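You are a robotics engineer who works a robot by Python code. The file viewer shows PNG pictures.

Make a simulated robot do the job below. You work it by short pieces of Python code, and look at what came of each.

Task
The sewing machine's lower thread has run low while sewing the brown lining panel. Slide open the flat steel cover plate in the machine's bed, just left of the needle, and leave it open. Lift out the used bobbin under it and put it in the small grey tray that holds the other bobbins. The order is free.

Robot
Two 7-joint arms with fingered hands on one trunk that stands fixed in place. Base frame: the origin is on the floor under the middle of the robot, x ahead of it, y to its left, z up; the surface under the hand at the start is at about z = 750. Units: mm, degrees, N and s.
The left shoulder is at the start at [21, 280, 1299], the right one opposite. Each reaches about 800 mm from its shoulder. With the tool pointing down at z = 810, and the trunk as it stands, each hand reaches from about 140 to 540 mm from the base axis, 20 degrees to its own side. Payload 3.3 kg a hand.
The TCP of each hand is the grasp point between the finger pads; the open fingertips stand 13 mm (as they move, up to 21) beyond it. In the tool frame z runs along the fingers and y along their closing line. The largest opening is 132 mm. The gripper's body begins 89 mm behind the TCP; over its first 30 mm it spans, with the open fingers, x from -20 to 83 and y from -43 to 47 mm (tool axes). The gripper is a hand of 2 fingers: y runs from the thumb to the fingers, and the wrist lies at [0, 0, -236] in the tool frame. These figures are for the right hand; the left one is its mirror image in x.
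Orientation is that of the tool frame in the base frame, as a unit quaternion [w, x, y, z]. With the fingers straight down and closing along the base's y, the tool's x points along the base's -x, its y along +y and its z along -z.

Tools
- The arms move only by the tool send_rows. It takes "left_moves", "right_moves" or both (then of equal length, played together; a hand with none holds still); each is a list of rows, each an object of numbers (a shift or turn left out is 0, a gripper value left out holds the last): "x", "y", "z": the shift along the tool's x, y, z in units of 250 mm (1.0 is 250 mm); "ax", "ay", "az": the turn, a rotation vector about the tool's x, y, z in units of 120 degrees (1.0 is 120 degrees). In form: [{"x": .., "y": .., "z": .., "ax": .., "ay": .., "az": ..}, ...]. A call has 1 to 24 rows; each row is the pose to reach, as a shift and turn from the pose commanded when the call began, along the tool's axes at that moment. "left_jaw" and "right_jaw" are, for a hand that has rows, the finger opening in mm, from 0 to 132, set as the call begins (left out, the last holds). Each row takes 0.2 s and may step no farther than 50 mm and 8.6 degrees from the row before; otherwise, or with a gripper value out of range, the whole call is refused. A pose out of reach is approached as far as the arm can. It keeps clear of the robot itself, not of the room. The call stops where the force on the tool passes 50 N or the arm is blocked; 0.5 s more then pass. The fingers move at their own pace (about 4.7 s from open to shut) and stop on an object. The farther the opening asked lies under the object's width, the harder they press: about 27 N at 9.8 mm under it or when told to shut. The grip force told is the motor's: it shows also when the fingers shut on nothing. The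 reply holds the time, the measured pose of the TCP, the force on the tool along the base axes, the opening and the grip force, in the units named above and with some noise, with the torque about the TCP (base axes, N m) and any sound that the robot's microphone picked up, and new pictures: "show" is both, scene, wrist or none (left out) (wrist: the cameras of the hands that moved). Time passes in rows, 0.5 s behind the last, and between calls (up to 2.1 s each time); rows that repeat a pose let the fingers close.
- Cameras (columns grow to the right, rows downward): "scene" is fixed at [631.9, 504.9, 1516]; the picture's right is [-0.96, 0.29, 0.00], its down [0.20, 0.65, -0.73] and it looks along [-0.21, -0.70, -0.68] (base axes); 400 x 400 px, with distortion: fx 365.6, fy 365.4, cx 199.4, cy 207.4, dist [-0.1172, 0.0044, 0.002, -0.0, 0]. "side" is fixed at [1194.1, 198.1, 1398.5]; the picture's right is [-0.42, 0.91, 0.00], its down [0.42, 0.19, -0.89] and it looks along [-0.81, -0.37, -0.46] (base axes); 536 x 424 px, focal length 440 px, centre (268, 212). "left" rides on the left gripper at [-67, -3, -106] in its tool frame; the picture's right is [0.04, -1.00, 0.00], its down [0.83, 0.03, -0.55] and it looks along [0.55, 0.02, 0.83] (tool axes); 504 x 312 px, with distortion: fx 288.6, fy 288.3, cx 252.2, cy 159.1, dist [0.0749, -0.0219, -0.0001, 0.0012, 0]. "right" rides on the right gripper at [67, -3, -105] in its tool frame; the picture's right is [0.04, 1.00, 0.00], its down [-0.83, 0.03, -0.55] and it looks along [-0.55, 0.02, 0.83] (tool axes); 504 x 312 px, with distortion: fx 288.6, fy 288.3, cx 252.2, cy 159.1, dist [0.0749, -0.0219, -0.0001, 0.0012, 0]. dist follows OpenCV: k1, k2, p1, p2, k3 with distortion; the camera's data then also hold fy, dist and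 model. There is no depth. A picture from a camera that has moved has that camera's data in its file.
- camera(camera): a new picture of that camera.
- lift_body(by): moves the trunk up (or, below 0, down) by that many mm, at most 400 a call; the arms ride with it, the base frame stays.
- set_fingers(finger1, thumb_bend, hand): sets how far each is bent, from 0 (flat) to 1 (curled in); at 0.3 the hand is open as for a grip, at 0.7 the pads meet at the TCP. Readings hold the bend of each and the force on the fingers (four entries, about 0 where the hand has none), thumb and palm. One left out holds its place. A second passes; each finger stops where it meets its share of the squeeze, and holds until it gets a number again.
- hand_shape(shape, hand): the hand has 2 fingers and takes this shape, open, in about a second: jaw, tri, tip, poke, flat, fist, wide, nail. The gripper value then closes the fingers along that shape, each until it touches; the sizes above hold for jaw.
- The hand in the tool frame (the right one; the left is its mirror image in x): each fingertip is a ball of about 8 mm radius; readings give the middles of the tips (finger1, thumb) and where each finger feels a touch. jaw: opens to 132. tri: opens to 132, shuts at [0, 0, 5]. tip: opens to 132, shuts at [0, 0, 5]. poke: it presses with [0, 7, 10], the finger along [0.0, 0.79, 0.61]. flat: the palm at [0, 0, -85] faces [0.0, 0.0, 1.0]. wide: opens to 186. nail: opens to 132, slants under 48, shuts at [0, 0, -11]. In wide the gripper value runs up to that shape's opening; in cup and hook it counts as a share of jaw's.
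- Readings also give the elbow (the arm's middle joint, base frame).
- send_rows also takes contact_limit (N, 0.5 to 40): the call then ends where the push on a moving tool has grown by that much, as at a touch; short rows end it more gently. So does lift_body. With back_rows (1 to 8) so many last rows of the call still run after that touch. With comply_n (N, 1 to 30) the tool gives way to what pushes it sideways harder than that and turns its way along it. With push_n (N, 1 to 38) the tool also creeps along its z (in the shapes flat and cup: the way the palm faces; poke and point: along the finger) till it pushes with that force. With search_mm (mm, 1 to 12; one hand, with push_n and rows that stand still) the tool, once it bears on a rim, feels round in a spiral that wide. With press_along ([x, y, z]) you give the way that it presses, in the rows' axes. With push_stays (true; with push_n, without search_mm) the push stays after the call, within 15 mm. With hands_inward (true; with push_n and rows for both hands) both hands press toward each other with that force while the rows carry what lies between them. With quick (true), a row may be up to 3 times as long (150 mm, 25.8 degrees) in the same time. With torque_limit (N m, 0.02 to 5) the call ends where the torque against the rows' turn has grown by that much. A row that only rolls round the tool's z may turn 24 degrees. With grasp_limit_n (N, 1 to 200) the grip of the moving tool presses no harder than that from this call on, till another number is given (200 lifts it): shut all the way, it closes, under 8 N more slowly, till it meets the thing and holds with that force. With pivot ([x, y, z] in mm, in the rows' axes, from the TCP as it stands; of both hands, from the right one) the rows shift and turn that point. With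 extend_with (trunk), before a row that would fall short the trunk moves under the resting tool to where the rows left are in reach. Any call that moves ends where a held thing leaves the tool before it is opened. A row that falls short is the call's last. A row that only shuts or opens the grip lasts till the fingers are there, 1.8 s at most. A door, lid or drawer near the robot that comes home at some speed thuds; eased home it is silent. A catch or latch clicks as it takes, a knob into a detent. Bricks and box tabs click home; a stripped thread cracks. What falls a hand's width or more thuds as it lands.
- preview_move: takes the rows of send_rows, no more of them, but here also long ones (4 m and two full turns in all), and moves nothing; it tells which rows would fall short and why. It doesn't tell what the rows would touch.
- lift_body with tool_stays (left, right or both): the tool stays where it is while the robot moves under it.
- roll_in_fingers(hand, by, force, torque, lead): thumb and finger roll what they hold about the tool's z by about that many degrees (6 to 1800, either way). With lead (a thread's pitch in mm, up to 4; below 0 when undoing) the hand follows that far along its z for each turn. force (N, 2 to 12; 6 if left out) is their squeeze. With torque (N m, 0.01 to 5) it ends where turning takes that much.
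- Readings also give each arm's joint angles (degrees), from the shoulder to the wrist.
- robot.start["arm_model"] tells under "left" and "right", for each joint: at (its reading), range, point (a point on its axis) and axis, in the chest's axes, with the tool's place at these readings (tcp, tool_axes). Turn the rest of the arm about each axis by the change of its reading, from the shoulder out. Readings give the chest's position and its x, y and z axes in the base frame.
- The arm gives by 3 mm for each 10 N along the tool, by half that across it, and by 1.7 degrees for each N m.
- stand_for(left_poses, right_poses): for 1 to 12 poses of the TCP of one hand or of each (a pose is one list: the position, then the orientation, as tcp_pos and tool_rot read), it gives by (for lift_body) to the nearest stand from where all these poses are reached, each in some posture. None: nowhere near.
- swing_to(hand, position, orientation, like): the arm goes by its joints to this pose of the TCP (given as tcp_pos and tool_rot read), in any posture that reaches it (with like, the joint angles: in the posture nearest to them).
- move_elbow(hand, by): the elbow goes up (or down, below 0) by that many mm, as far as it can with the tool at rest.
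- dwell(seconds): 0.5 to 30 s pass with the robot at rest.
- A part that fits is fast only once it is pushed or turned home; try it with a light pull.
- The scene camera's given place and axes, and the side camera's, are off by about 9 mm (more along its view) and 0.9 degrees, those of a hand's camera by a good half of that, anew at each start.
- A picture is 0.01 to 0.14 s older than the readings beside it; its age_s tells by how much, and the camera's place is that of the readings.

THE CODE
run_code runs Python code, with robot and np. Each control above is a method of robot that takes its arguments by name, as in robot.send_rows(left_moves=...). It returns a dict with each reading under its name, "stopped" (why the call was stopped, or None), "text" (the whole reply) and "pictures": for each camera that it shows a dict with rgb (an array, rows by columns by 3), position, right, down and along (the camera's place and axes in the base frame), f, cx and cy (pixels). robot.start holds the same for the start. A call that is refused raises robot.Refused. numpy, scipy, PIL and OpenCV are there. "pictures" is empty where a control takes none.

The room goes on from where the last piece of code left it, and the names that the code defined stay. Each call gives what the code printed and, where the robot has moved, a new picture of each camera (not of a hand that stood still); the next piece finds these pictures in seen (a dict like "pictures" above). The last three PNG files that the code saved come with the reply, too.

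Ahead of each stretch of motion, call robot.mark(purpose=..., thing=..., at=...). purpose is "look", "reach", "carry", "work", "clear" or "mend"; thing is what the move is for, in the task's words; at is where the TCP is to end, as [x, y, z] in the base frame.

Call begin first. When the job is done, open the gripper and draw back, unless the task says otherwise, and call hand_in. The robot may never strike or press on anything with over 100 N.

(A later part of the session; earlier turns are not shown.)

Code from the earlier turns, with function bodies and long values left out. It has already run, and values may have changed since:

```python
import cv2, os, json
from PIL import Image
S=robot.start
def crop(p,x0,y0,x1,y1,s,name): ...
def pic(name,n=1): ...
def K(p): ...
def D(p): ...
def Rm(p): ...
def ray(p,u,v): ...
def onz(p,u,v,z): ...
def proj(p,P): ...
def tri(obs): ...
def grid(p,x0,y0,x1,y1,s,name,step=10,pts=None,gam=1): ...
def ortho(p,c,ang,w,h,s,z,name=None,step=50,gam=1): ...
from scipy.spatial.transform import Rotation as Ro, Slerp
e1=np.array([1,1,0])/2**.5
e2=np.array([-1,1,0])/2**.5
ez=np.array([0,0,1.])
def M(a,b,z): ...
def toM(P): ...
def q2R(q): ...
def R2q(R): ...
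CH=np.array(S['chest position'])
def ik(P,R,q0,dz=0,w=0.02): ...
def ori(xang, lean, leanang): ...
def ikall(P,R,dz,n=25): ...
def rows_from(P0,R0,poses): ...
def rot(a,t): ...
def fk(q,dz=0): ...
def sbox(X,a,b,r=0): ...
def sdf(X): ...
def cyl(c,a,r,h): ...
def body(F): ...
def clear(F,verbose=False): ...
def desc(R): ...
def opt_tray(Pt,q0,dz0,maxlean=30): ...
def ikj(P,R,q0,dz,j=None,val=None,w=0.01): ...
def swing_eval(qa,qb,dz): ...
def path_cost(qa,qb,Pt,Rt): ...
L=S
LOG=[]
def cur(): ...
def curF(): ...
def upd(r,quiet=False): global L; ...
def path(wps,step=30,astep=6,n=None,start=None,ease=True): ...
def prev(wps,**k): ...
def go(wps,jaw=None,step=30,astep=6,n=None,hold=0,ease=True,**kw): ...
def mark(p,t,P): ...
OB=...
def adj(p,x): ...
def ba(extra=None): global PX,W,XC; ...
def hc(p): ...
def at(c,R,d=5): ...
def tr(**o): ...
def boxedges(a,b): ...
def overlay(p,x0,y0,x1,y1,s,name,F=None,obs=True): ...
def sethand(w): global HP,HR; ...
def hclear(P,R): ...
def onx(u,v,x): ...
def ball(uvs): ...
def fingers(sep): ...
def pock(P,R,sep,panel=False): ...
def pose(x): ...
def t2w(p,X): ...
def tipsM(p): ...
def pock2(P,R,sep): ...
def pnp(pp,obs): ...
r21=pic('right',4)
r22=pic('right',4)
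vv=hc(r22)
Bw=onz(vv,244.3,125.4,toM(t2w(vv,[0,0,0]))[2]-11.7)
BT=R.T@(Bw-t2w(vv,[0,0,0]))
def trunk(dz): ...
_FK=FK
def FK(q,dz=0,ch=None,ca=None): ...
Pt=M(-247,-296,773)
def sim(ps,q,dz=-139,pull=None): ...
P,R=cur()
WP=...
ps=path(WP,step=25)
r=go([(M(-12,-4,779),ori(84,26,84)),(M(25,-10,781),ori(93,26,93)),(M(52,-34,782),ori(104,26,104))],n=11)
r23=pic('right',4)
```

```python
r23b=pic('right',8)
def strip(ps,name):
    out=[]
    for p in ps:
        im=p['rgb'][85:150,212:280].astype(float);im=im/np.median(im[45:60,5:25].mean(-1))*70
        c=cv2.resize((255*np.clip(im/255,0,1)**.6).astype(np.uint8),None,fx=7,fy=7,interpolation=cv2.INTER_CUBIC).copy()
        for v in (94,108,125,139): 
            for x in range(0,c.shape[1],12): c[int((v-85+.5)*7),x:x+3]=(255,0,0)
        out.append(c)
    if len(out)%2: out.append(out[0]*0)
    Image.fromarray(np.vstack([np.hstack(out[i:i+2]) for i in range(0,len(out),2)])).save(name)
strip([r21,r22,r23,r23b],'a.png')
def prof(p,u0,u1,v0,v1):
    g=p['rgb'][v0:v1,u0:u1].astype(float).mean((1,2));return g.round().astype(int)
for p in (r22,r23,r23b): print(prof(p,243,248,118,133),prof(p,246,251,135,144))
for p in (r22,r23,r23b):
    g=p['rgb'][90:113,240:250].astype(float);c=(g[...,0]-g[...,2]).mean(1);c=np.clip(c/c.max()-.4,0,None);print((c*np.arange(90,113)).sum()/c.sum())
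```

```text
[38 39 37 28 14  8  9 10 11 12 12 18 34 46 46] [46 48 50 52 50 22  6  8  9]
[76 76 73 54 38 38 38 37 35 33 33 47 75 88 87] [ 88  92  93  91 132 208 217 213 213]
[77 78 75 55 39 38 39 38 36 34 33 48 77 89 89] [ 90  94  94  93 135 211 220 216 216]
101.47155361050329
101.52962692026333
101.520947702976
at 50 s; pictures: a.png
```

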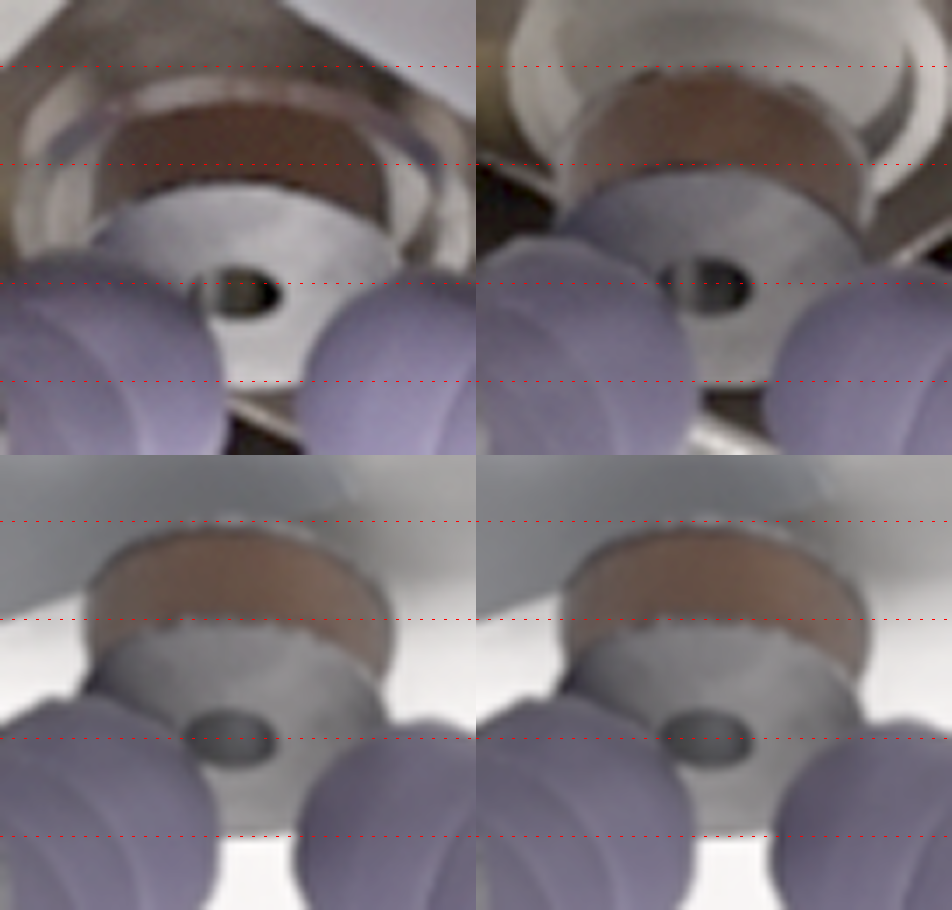

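```python
WP1=[(M(70,-100,820),ori(122,26,122)),(M(42,-190,858),ori(144,26,144)),(M(-50,-240,860),ori(150,26,150))]
WP2=[(M(-190,-280,845),ori(144,27,144)),(M(-246,-293,805),ori(141,28,141))]
q=np.array(L['right_joint angles']);ok=True
for pull in (0,3):
    o=sim(path(WP1,n=16),q,pull=pull);w=min(o,key=lambda x:x[4][0]);print(pull,w,o[-1],max(x[2] for x in o));ok&=w[4][0]>18
prev(WP1+WP2,n=20)
if ok:
    r=go(WP1,n=16);print(r.get('right_touch'),r['right_finger forces'])
    r24=pic('right',3);L24=L
    o=sim(path(WP2,n=14),np.array(L['right_joint angles']),pull=3);w=min(o,key=lambda x:x[4][0]);print(w)
    if r['stopped'] is None and r.get('right_touch') and w[4][0]>30:
        r=go(WP2,n=14);print(r.get('right_touch'),r['right_finger forces'])
r25=pic('right',4);L25=L;sd25=pic('side',4)
grid(r25,0,0,504,312,2,'a.png',step=20)
grid(sd25,30,60,290,290,4,'b.png',step=20)
```

```text
0 ([32, -199, 859], [104, 19, -147, 49, -45, 17, 77], np.float64(0.0), 'hand', (32.9, 'head')) ([-50, -240, 860], [107, 34, -147, 54, -40, 15, 63], np.float64(0.0), 'hand', (68.0, 'head')) 0.0
3 ([32, -199, 859], [101, 21, -135, 44, -52, 11, 68], np.float64(0.0), 'hand', (32.9, 'head')) ([-50, -240, 860], [102, 37, -131, 50, -49, 8, 52], np.float64(0.0), 'hand', (68.0, 'head')) 0.0
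every row is in reach
t 54.6 stop None M [ -51.41 -237.23  862.  ] ori [149.6  26.  149.6] F [0.2, -1.0, -0.1] w 9.5 g 2.9
   q [102.6, 40.1, -124.3, 54.0, -53.7, 3.0, 49.5] elbow [-225.14   37.19 1185.6 ] chest [11.5, -0.3, 1159.3] tips [[-0.2, 10.1, 4.0], [-0.1, -11.2, 4.4]]
    {'upper': (116.9, 'pin'), 'fore': (92.0, 'pin'), 'j5': (79.3, 'knob'), 'j6': (68.3, 'head'), 'hand': (60.3, 'head')}
[[2.8, 8.8, 13.6], [1.7, -11.4, 13.2]] [0.5, 0.0, 0.1, 0.0, 0.5, 0.0]
([-246, -293, 805], [84, 58, -105, 39, -47, 2, 26], np.float64(0.0), 'fore', (59.4, 'green'))
t 57.8 stop None M [-245.72 -294.93  804.3 ] ori [141.2  28.  141.8] F [-0.7, -0.5, 0.3] w 9.5 g 3.2
   q [92.5, 58.7, -124.5, 45.7, -40.0, 7.3, 37.6] elbow [-319.82   35.   1144.5 ] chest [12.8, -2.1, 1158.3] tips [[-0.2, 10.1, 4.0], [-0.1, -11.2, 4.4]]
    {'upper': (94.4, 'green'), 'fore': (65.9, 'green'), 'j5': (77.5, 'arm'), 'j6': (82.5, 'arm'), 'hand': (113.5, 'arm')}
[[3.0, 7.9, 13.0], [3.3, -11.6, 13.1]] [0.4, 0.0, 0.0, 0.0, 0.5, 0.0]
at 58 s; pictures: scene, right, side, a.png, b.png
```

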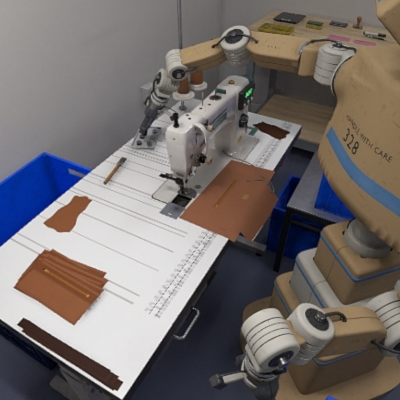

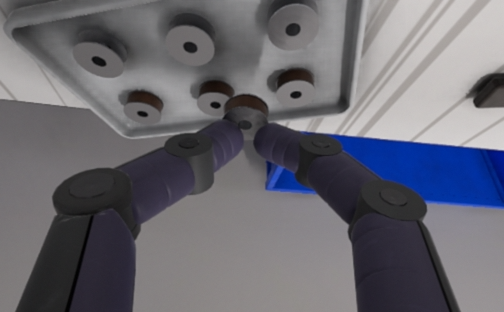

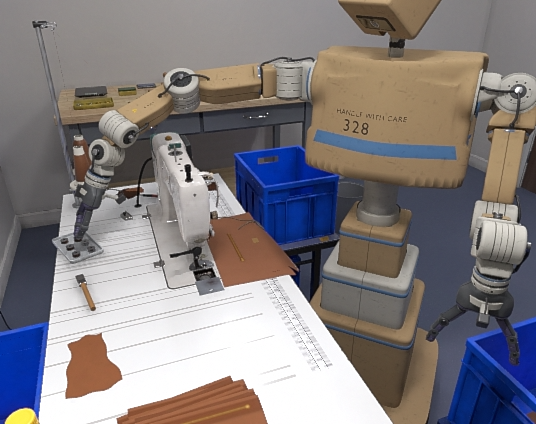

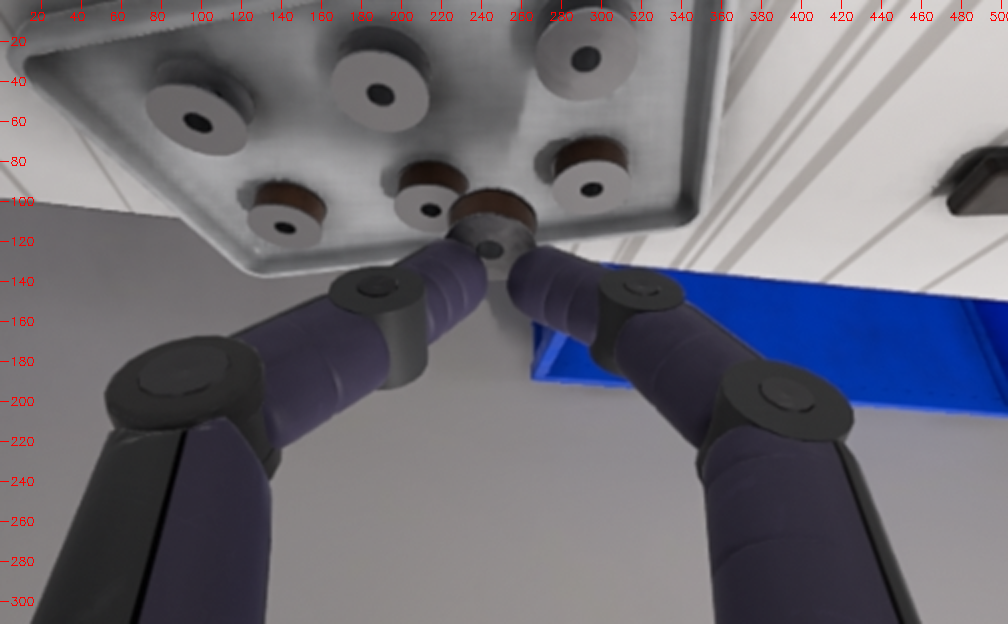

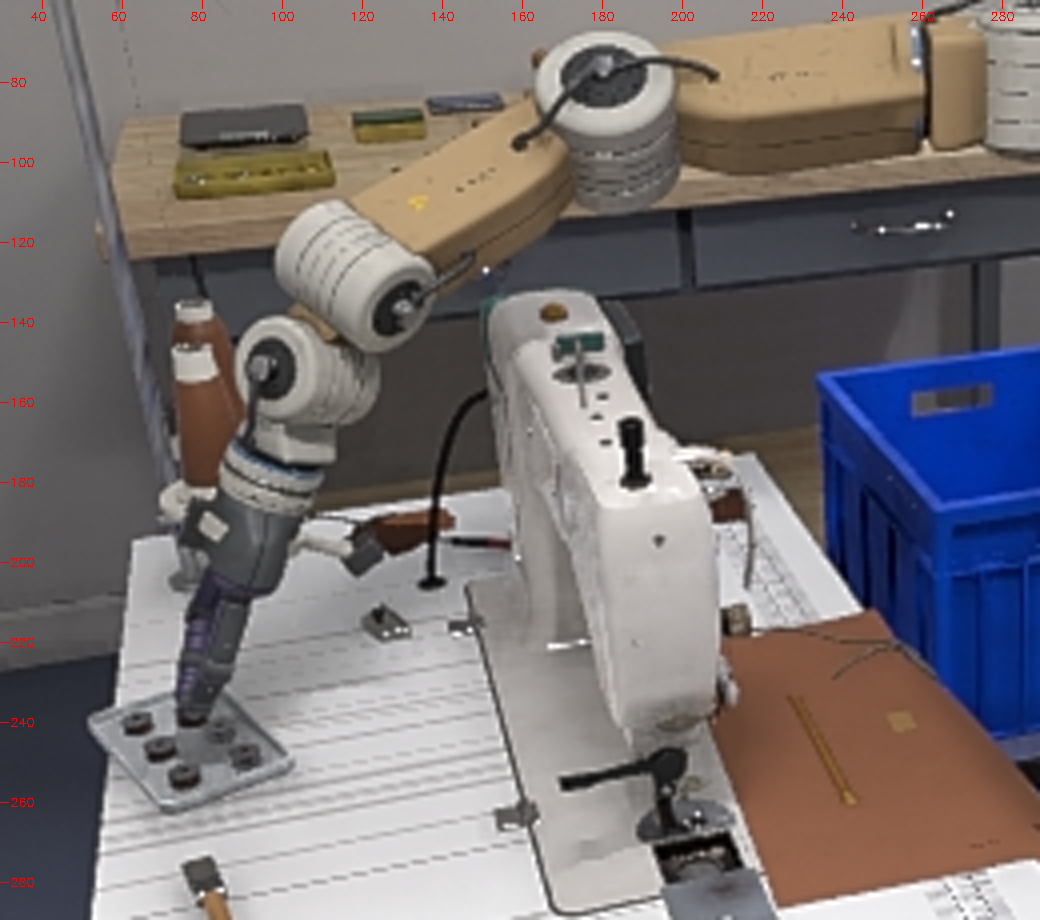

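```python
v=hc(r25);W['r25']=v
ob={'b1':(142,113.2),'b2':(214.8,104.3),'b3':(295.4,94.2),'b4':(98.5,60.8),'b5':(190,46.8),'b6':(292.3,29.2)}
B={}
for k,uv in ob.items():
    B[k],e=tr(**OB[k],r25=uv);print(k,B[k],e,toM(onz(v,*uv,761)))
cen=np.mean([toM(onz(v,*ob[k],761)) for k in ('b2','b3','b5','b6')],0)
bw=toM(t2w(v,BT));print('cell',cen,'held top',bw,proj(v,t2w(v,BT)))
dM=cen-bw;print(dM)
P,R=cur();Pd=P+dM[0]*e1+dM[1]*e2+dM[2]*ez
for pull in (0,3): print(sim(path([(Pd,R)],n=7),np.array(L['right_joint angles']),pull=pull)[-1])
prev([(Pd-3*ez,R)])
strip([r23b,r24,r25],'a.png')
```

```text
b1 [-303.44 -338.7   761.95] 0.5 [-303.54 -340.05  761.  ]
b2 [-261.62 -322.83  762.18] 0.5 [-261.38 -323.92  761.  ]
b3 [-219.39 -306.6   762.12] 0.2 [-218.88 -307.97  761.  ]
b4 [-315.92 -300.35  762.3 ] 1.4 [-316.06 -301.89  761.  ]
b5 [-273.62 -284.34  762.76] 0.3 [-273.75 -285.84  761.  ]
b6 [-232.01 -268.67  761.95] 0.9 [-231.62 -269.76  761.  ]
cell [-246.41 -296.87  761.  ] held top [-247.05 -298.44  791.08] [[244.27 125.39]]
[  0.64   1.57 -30.08]
([-245, -293, 774], [84, 54, -124, 37, -34, 11, 40], np.float64(0.0), 'fore', (37.6, 'green'))
([-245, -293, 774], [80, 54, -113, 35, -39, 8, 32], np.float64(0.0), 'fore', (35.7, 'green'))
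every row is in reach
at 58 s; pictures: scene, side, a.png
```

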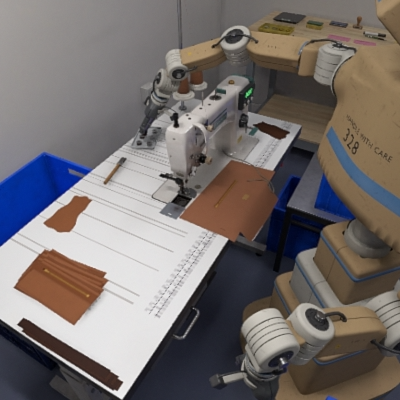

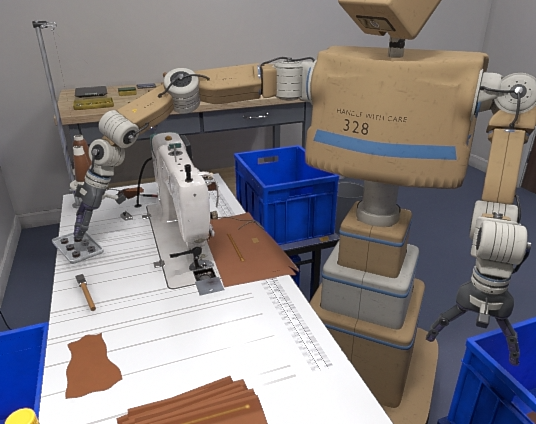

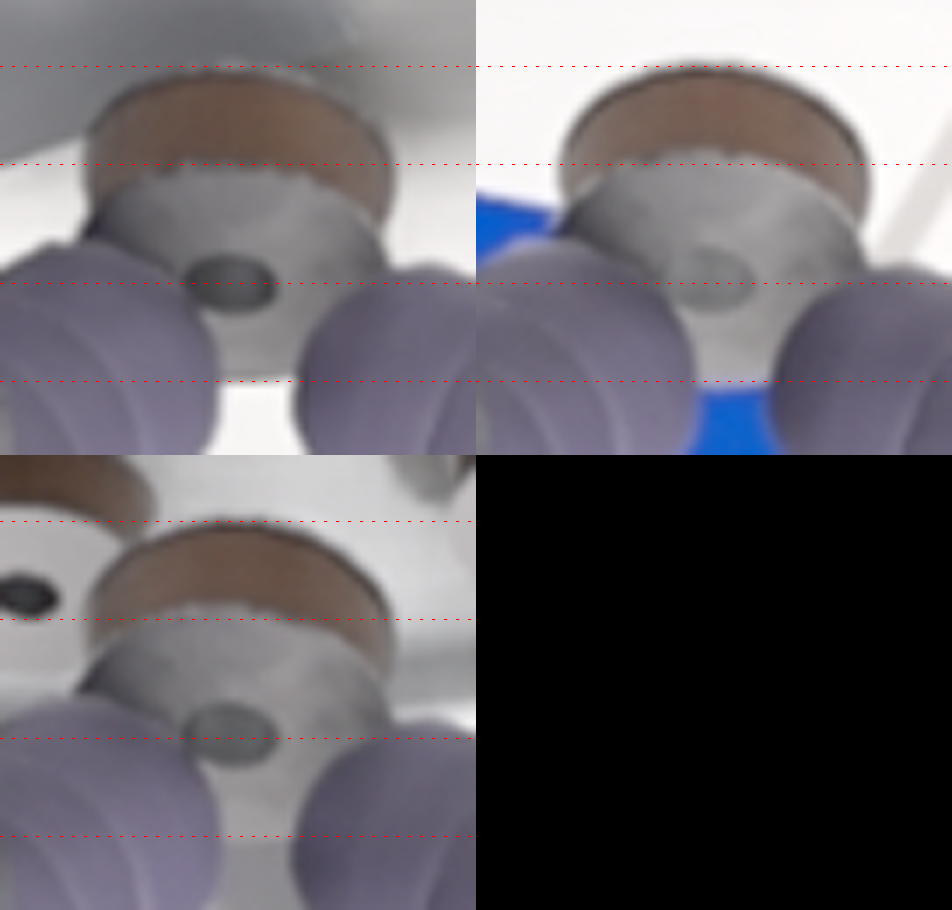

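```python
P,R=cur();Pd=P+.5*e1+2.7*e2-30.5*ez
mark('carry','used bobbin',Pd)
r=go([(Pd+[0,0,16],R),(Pd,R)],n=8,contact_limit=1.5)
print(r.get('right_touch'),r['right_finger forces'])
r26=pic('right',4);print(toM(t2w(hc(r26),BT)))
grid(r26,100,40,400,220,3,'a.png',step=20)
```

```text
t 60.2 stop stopped in row 8 (right hand): the force on the tool changed by as much as was asked; the commanded pose now lies on the row's line, as far along as the tool got M [-244.31 -292.25  774.9 ] ori [141.2  28.2 141.4] F [-0.6, 0.2, 1.7] w 9.5 g 3.0
   q [86.0, 56.6, -123.1, 42.3, -35.6, 8.2, 39.1] elbow [-310.28   37.34 1124.1 ] chest [12.7, -1.8, 1158.3] tips [[-0.2, 10.1, 4.0], [0.2, -10.1, 4.1]]
    {'upper': (74.2, 'green'), 'fore': (41.4, 'green'), 'j5': (56.1, 'arm'), 'j6': (76.6, 'arm'), 'hand': (115.6, 'arm')}
[[2.2, 8.0, 13.5], [3.4, -11.4, 11.4]] [0.7, 0.0, 0.0, 0.0, 3.2, 0.1]
[-247.98 -296.32  761.97]
at 60 s; pictures: scene, right, side, a.png
```

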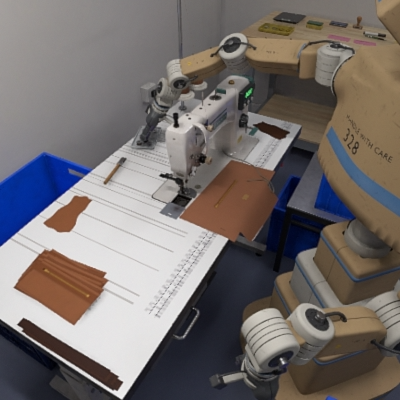

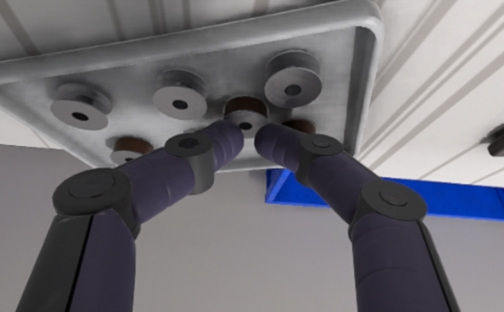

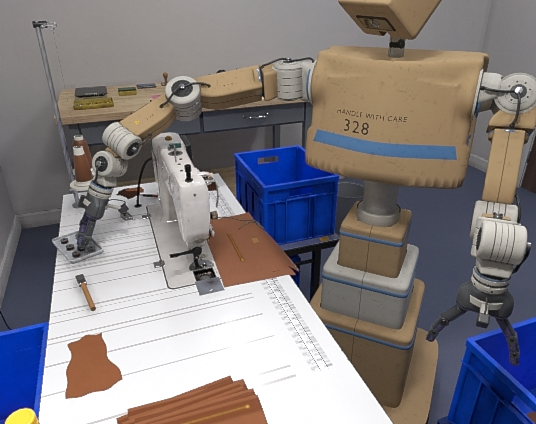

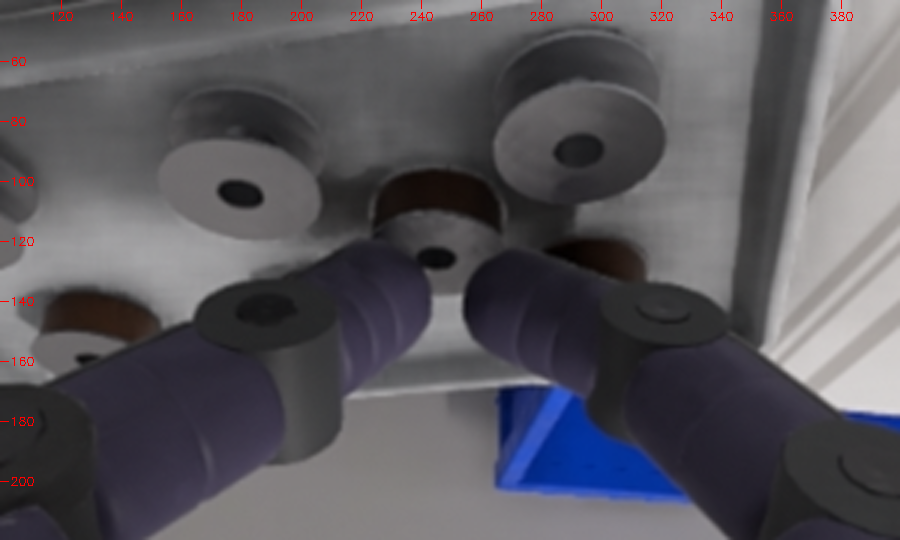

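```python
P,R=cur()
mark('clear','used bobbin',P+55*ez)
r=upd(robot.send_rows(right_moves=rows_from(P,R,[(P+z*ez,R) for z in (0.3,0.5,0.5,0.5,2,7,16,28,41,51,55)]),right_jaw=16,grasp_limit_n=200))
print(r.get('right_touch'),r['right_finger forces'],[l for l in r['text'].split('\n') if 'sound' in l or 'heard' in l])
r27=pic('right',4)
grid(r27,0,0,504,312,2,'a.png',step=20)
```

```text
t 63.2 stop None M [-246.21 -294.44  830.  ] ori [141.2  28.1 141.7] F [0.6, -0.8, 0.0] w 16.3 g 0.0
   q [97.2, 60.8, -122.6, 49.2, -45.1, 4.7, 35.3] elbow [-328.88   37.55 1159.  ] chest [12.8, -2.0, 1158.3] tips [[0.2, 15.9, 5.4], [-0.1, -17.1, 5.5]]
    {'upper': (110.1, 'green'), 'fore': (85.7, 'green'), 'j5': (93.3, 'pin'), 'j6': (88.6, 'arm'), 'hand': (108.2, 'arm')}
None [0.0, 0.0, 0.0, 0.1, 0.0, 0.0] []
at 63 s; pictures: scene, right, side, a.png
```

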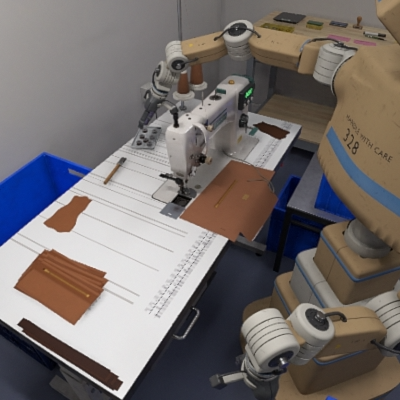

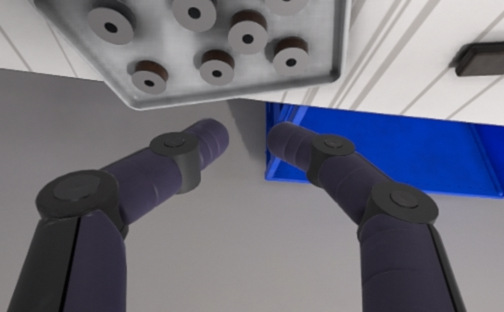

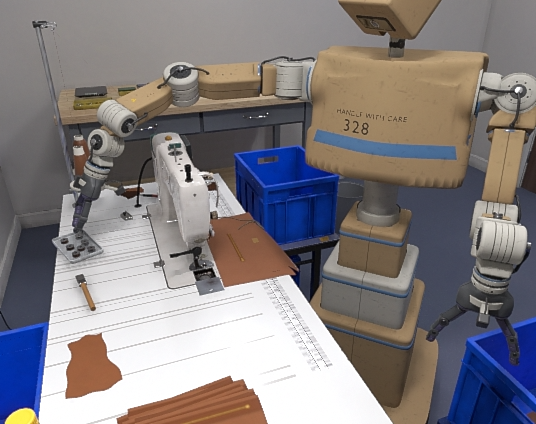

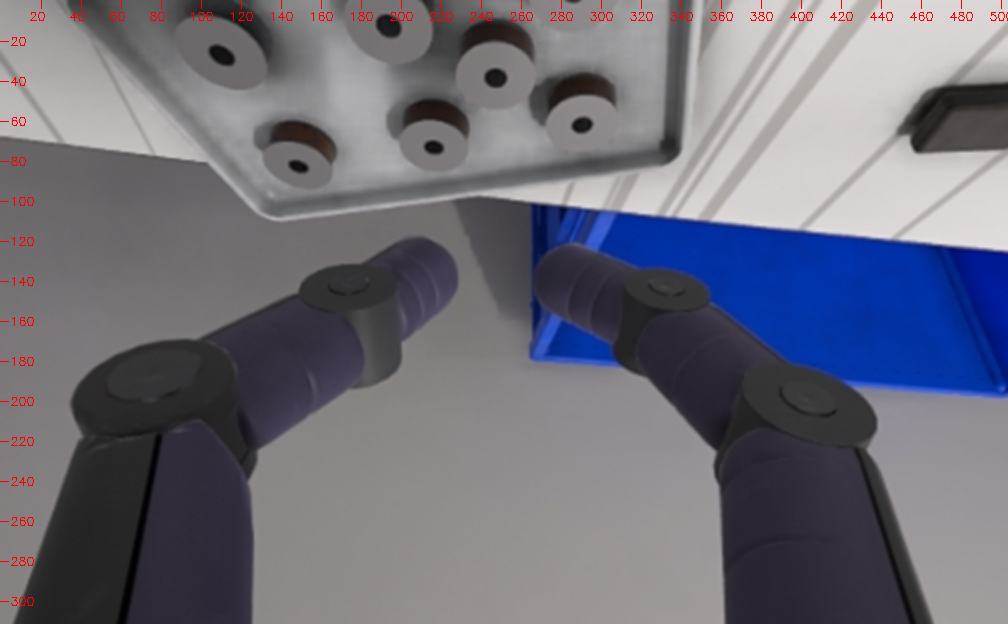

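```python
sethand(90)
WP3=[(M(-130,-255,890),ori(146,26,146)),(M(20,-200,925),ori(143,23,143)),(M(80,-140,935),ori(132,20,132))]
o=sim(path(WP3,n=14),np.array(L['right_joint angles']),pull=3);w=min(o,key=lambda x:x[4][0]);print(w,max(x[2] for x in o))
pv=robot.preview_move(right_moves=rows_from(*cur(),path(WP3,n=14)))['text'];print(pv)
if w[4][0]>25 and pv.startswith('every'):
    mark('clear','small grey tray',WP3[-1][0])
    r=go(WP3,jaw=90,n=14)
sdE=adj(pic('side',8),XC[1]);scE=adj(pic('scene',8),XC[0])
c=M(-100,-40,0)
a=ortho(W['sd'],c,45,560,700,.9,752);b=ortho(sdE,c,45,560,700,.9,752);Image.fromarray(np.hstack([a,b])).save('a.png')
a=ortho(W['sc'],c,45,560,700,.9,752);b=ortho(scE,c,45,560,700,.9,752);Image.fromarray(np.hstack([a,b])).save('b.png')
grid(sdE,40,205,250,320,5,'c.png')
print(set(k for l in LOG for k in l if k not in S))
```

```text
([31, -189, 927], [101, 14, -117, 18, -74, 11, 47], np.float64(0.0), 'hand', (32.8, 'head')) 1.8
every row is in reach
right fingertips at the last pose, as now bent (base frame): [[618.0, -348.0, 929.0], [593.0, -370.0, 930.0]]
t 67.2 stop None M [  80.33 -139.58  934.4 ] ori [132.1  19.7 132.6] F [0.7, 0.1, 0.1] w 85.7 g 0.0
   q [103.9, 1.3, -145.1, 20.5, -70.6, 36.7, 73.3] elbow [ -63.99  128.2  1196.8 ] chest [13.0, 0.3, 1157.9] tips [[-0.1, 52.7, 5.3], [0.8, -52.9, 5.0]]
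    {'upper': (162.3, 'guard'), 'fore': (145.1, 'knob'), 'j5': (156.6, 'knob'), 'j6': (112.0, 'knob'), 'hand': (67.1, 'head')}
{'stopped in row 5 (right hand)', 'stopped in row 8 (right hand)', 'right_mean force', 'right_still pressing with', 'stopped in row 3 (right hand)', "right joints allow a turn about the tool's z of", 'left_mean force', 'stopped in row 4 (right hand)', 'right_touch', 'stopped in row 7 (right hand)'}
at 67 s; pictures: scene, right, side, a.png, b.png, c.png
```

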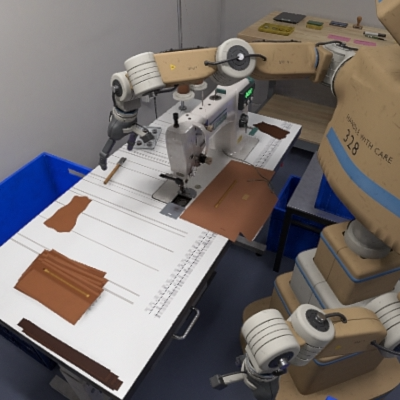

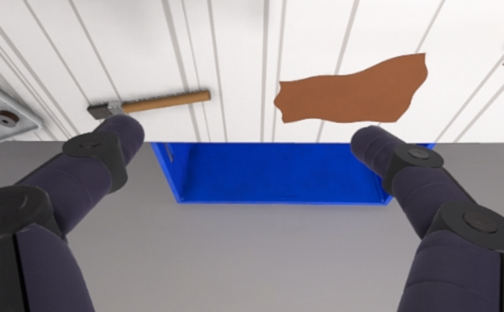

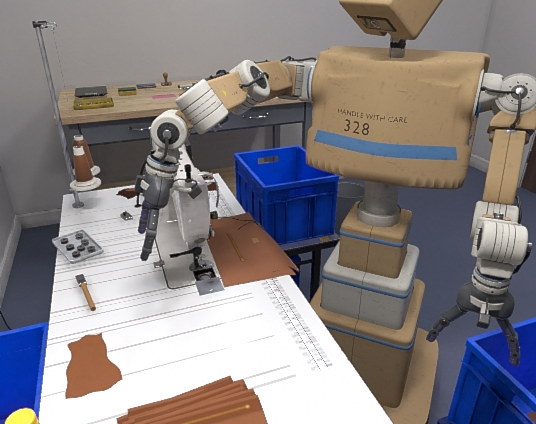

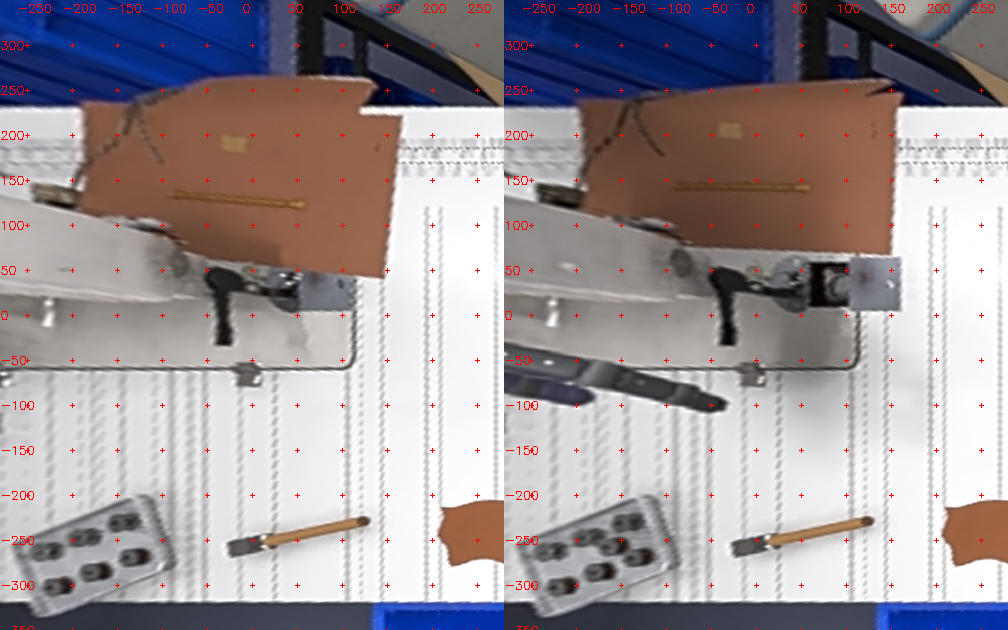

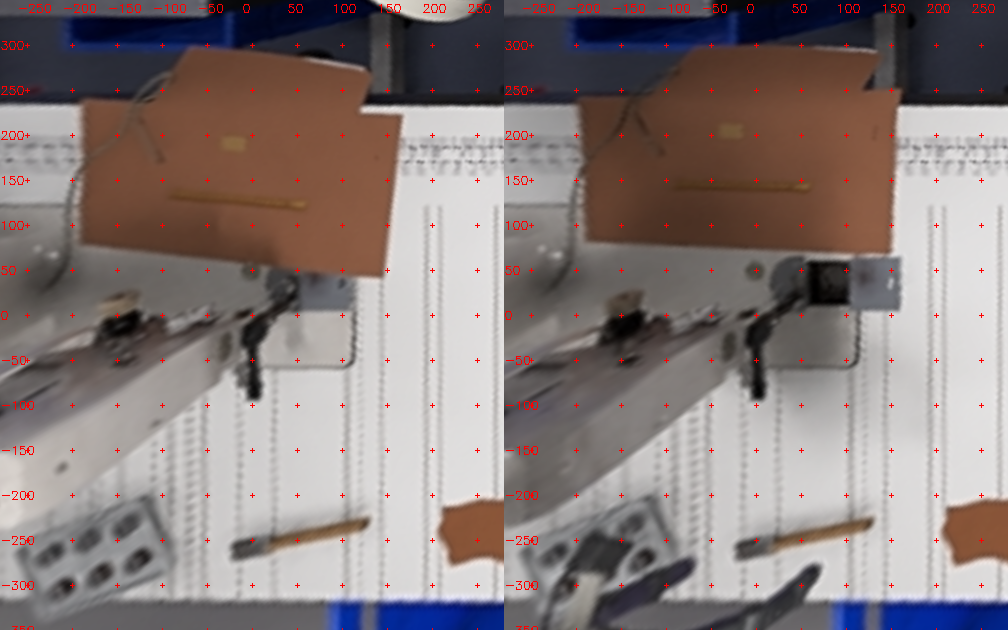

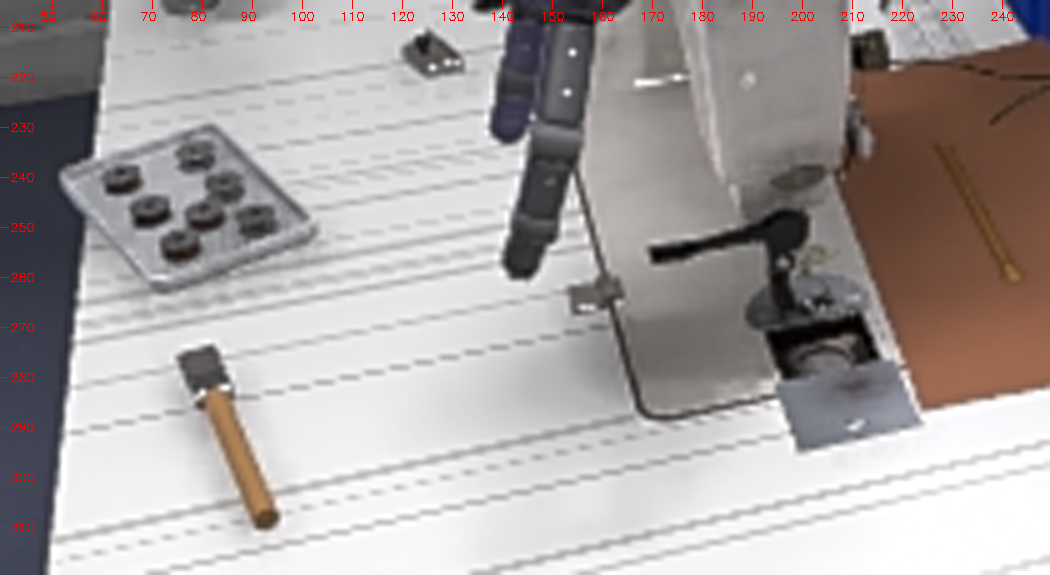

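Request:
hand_in()

```text
Handed in.
```

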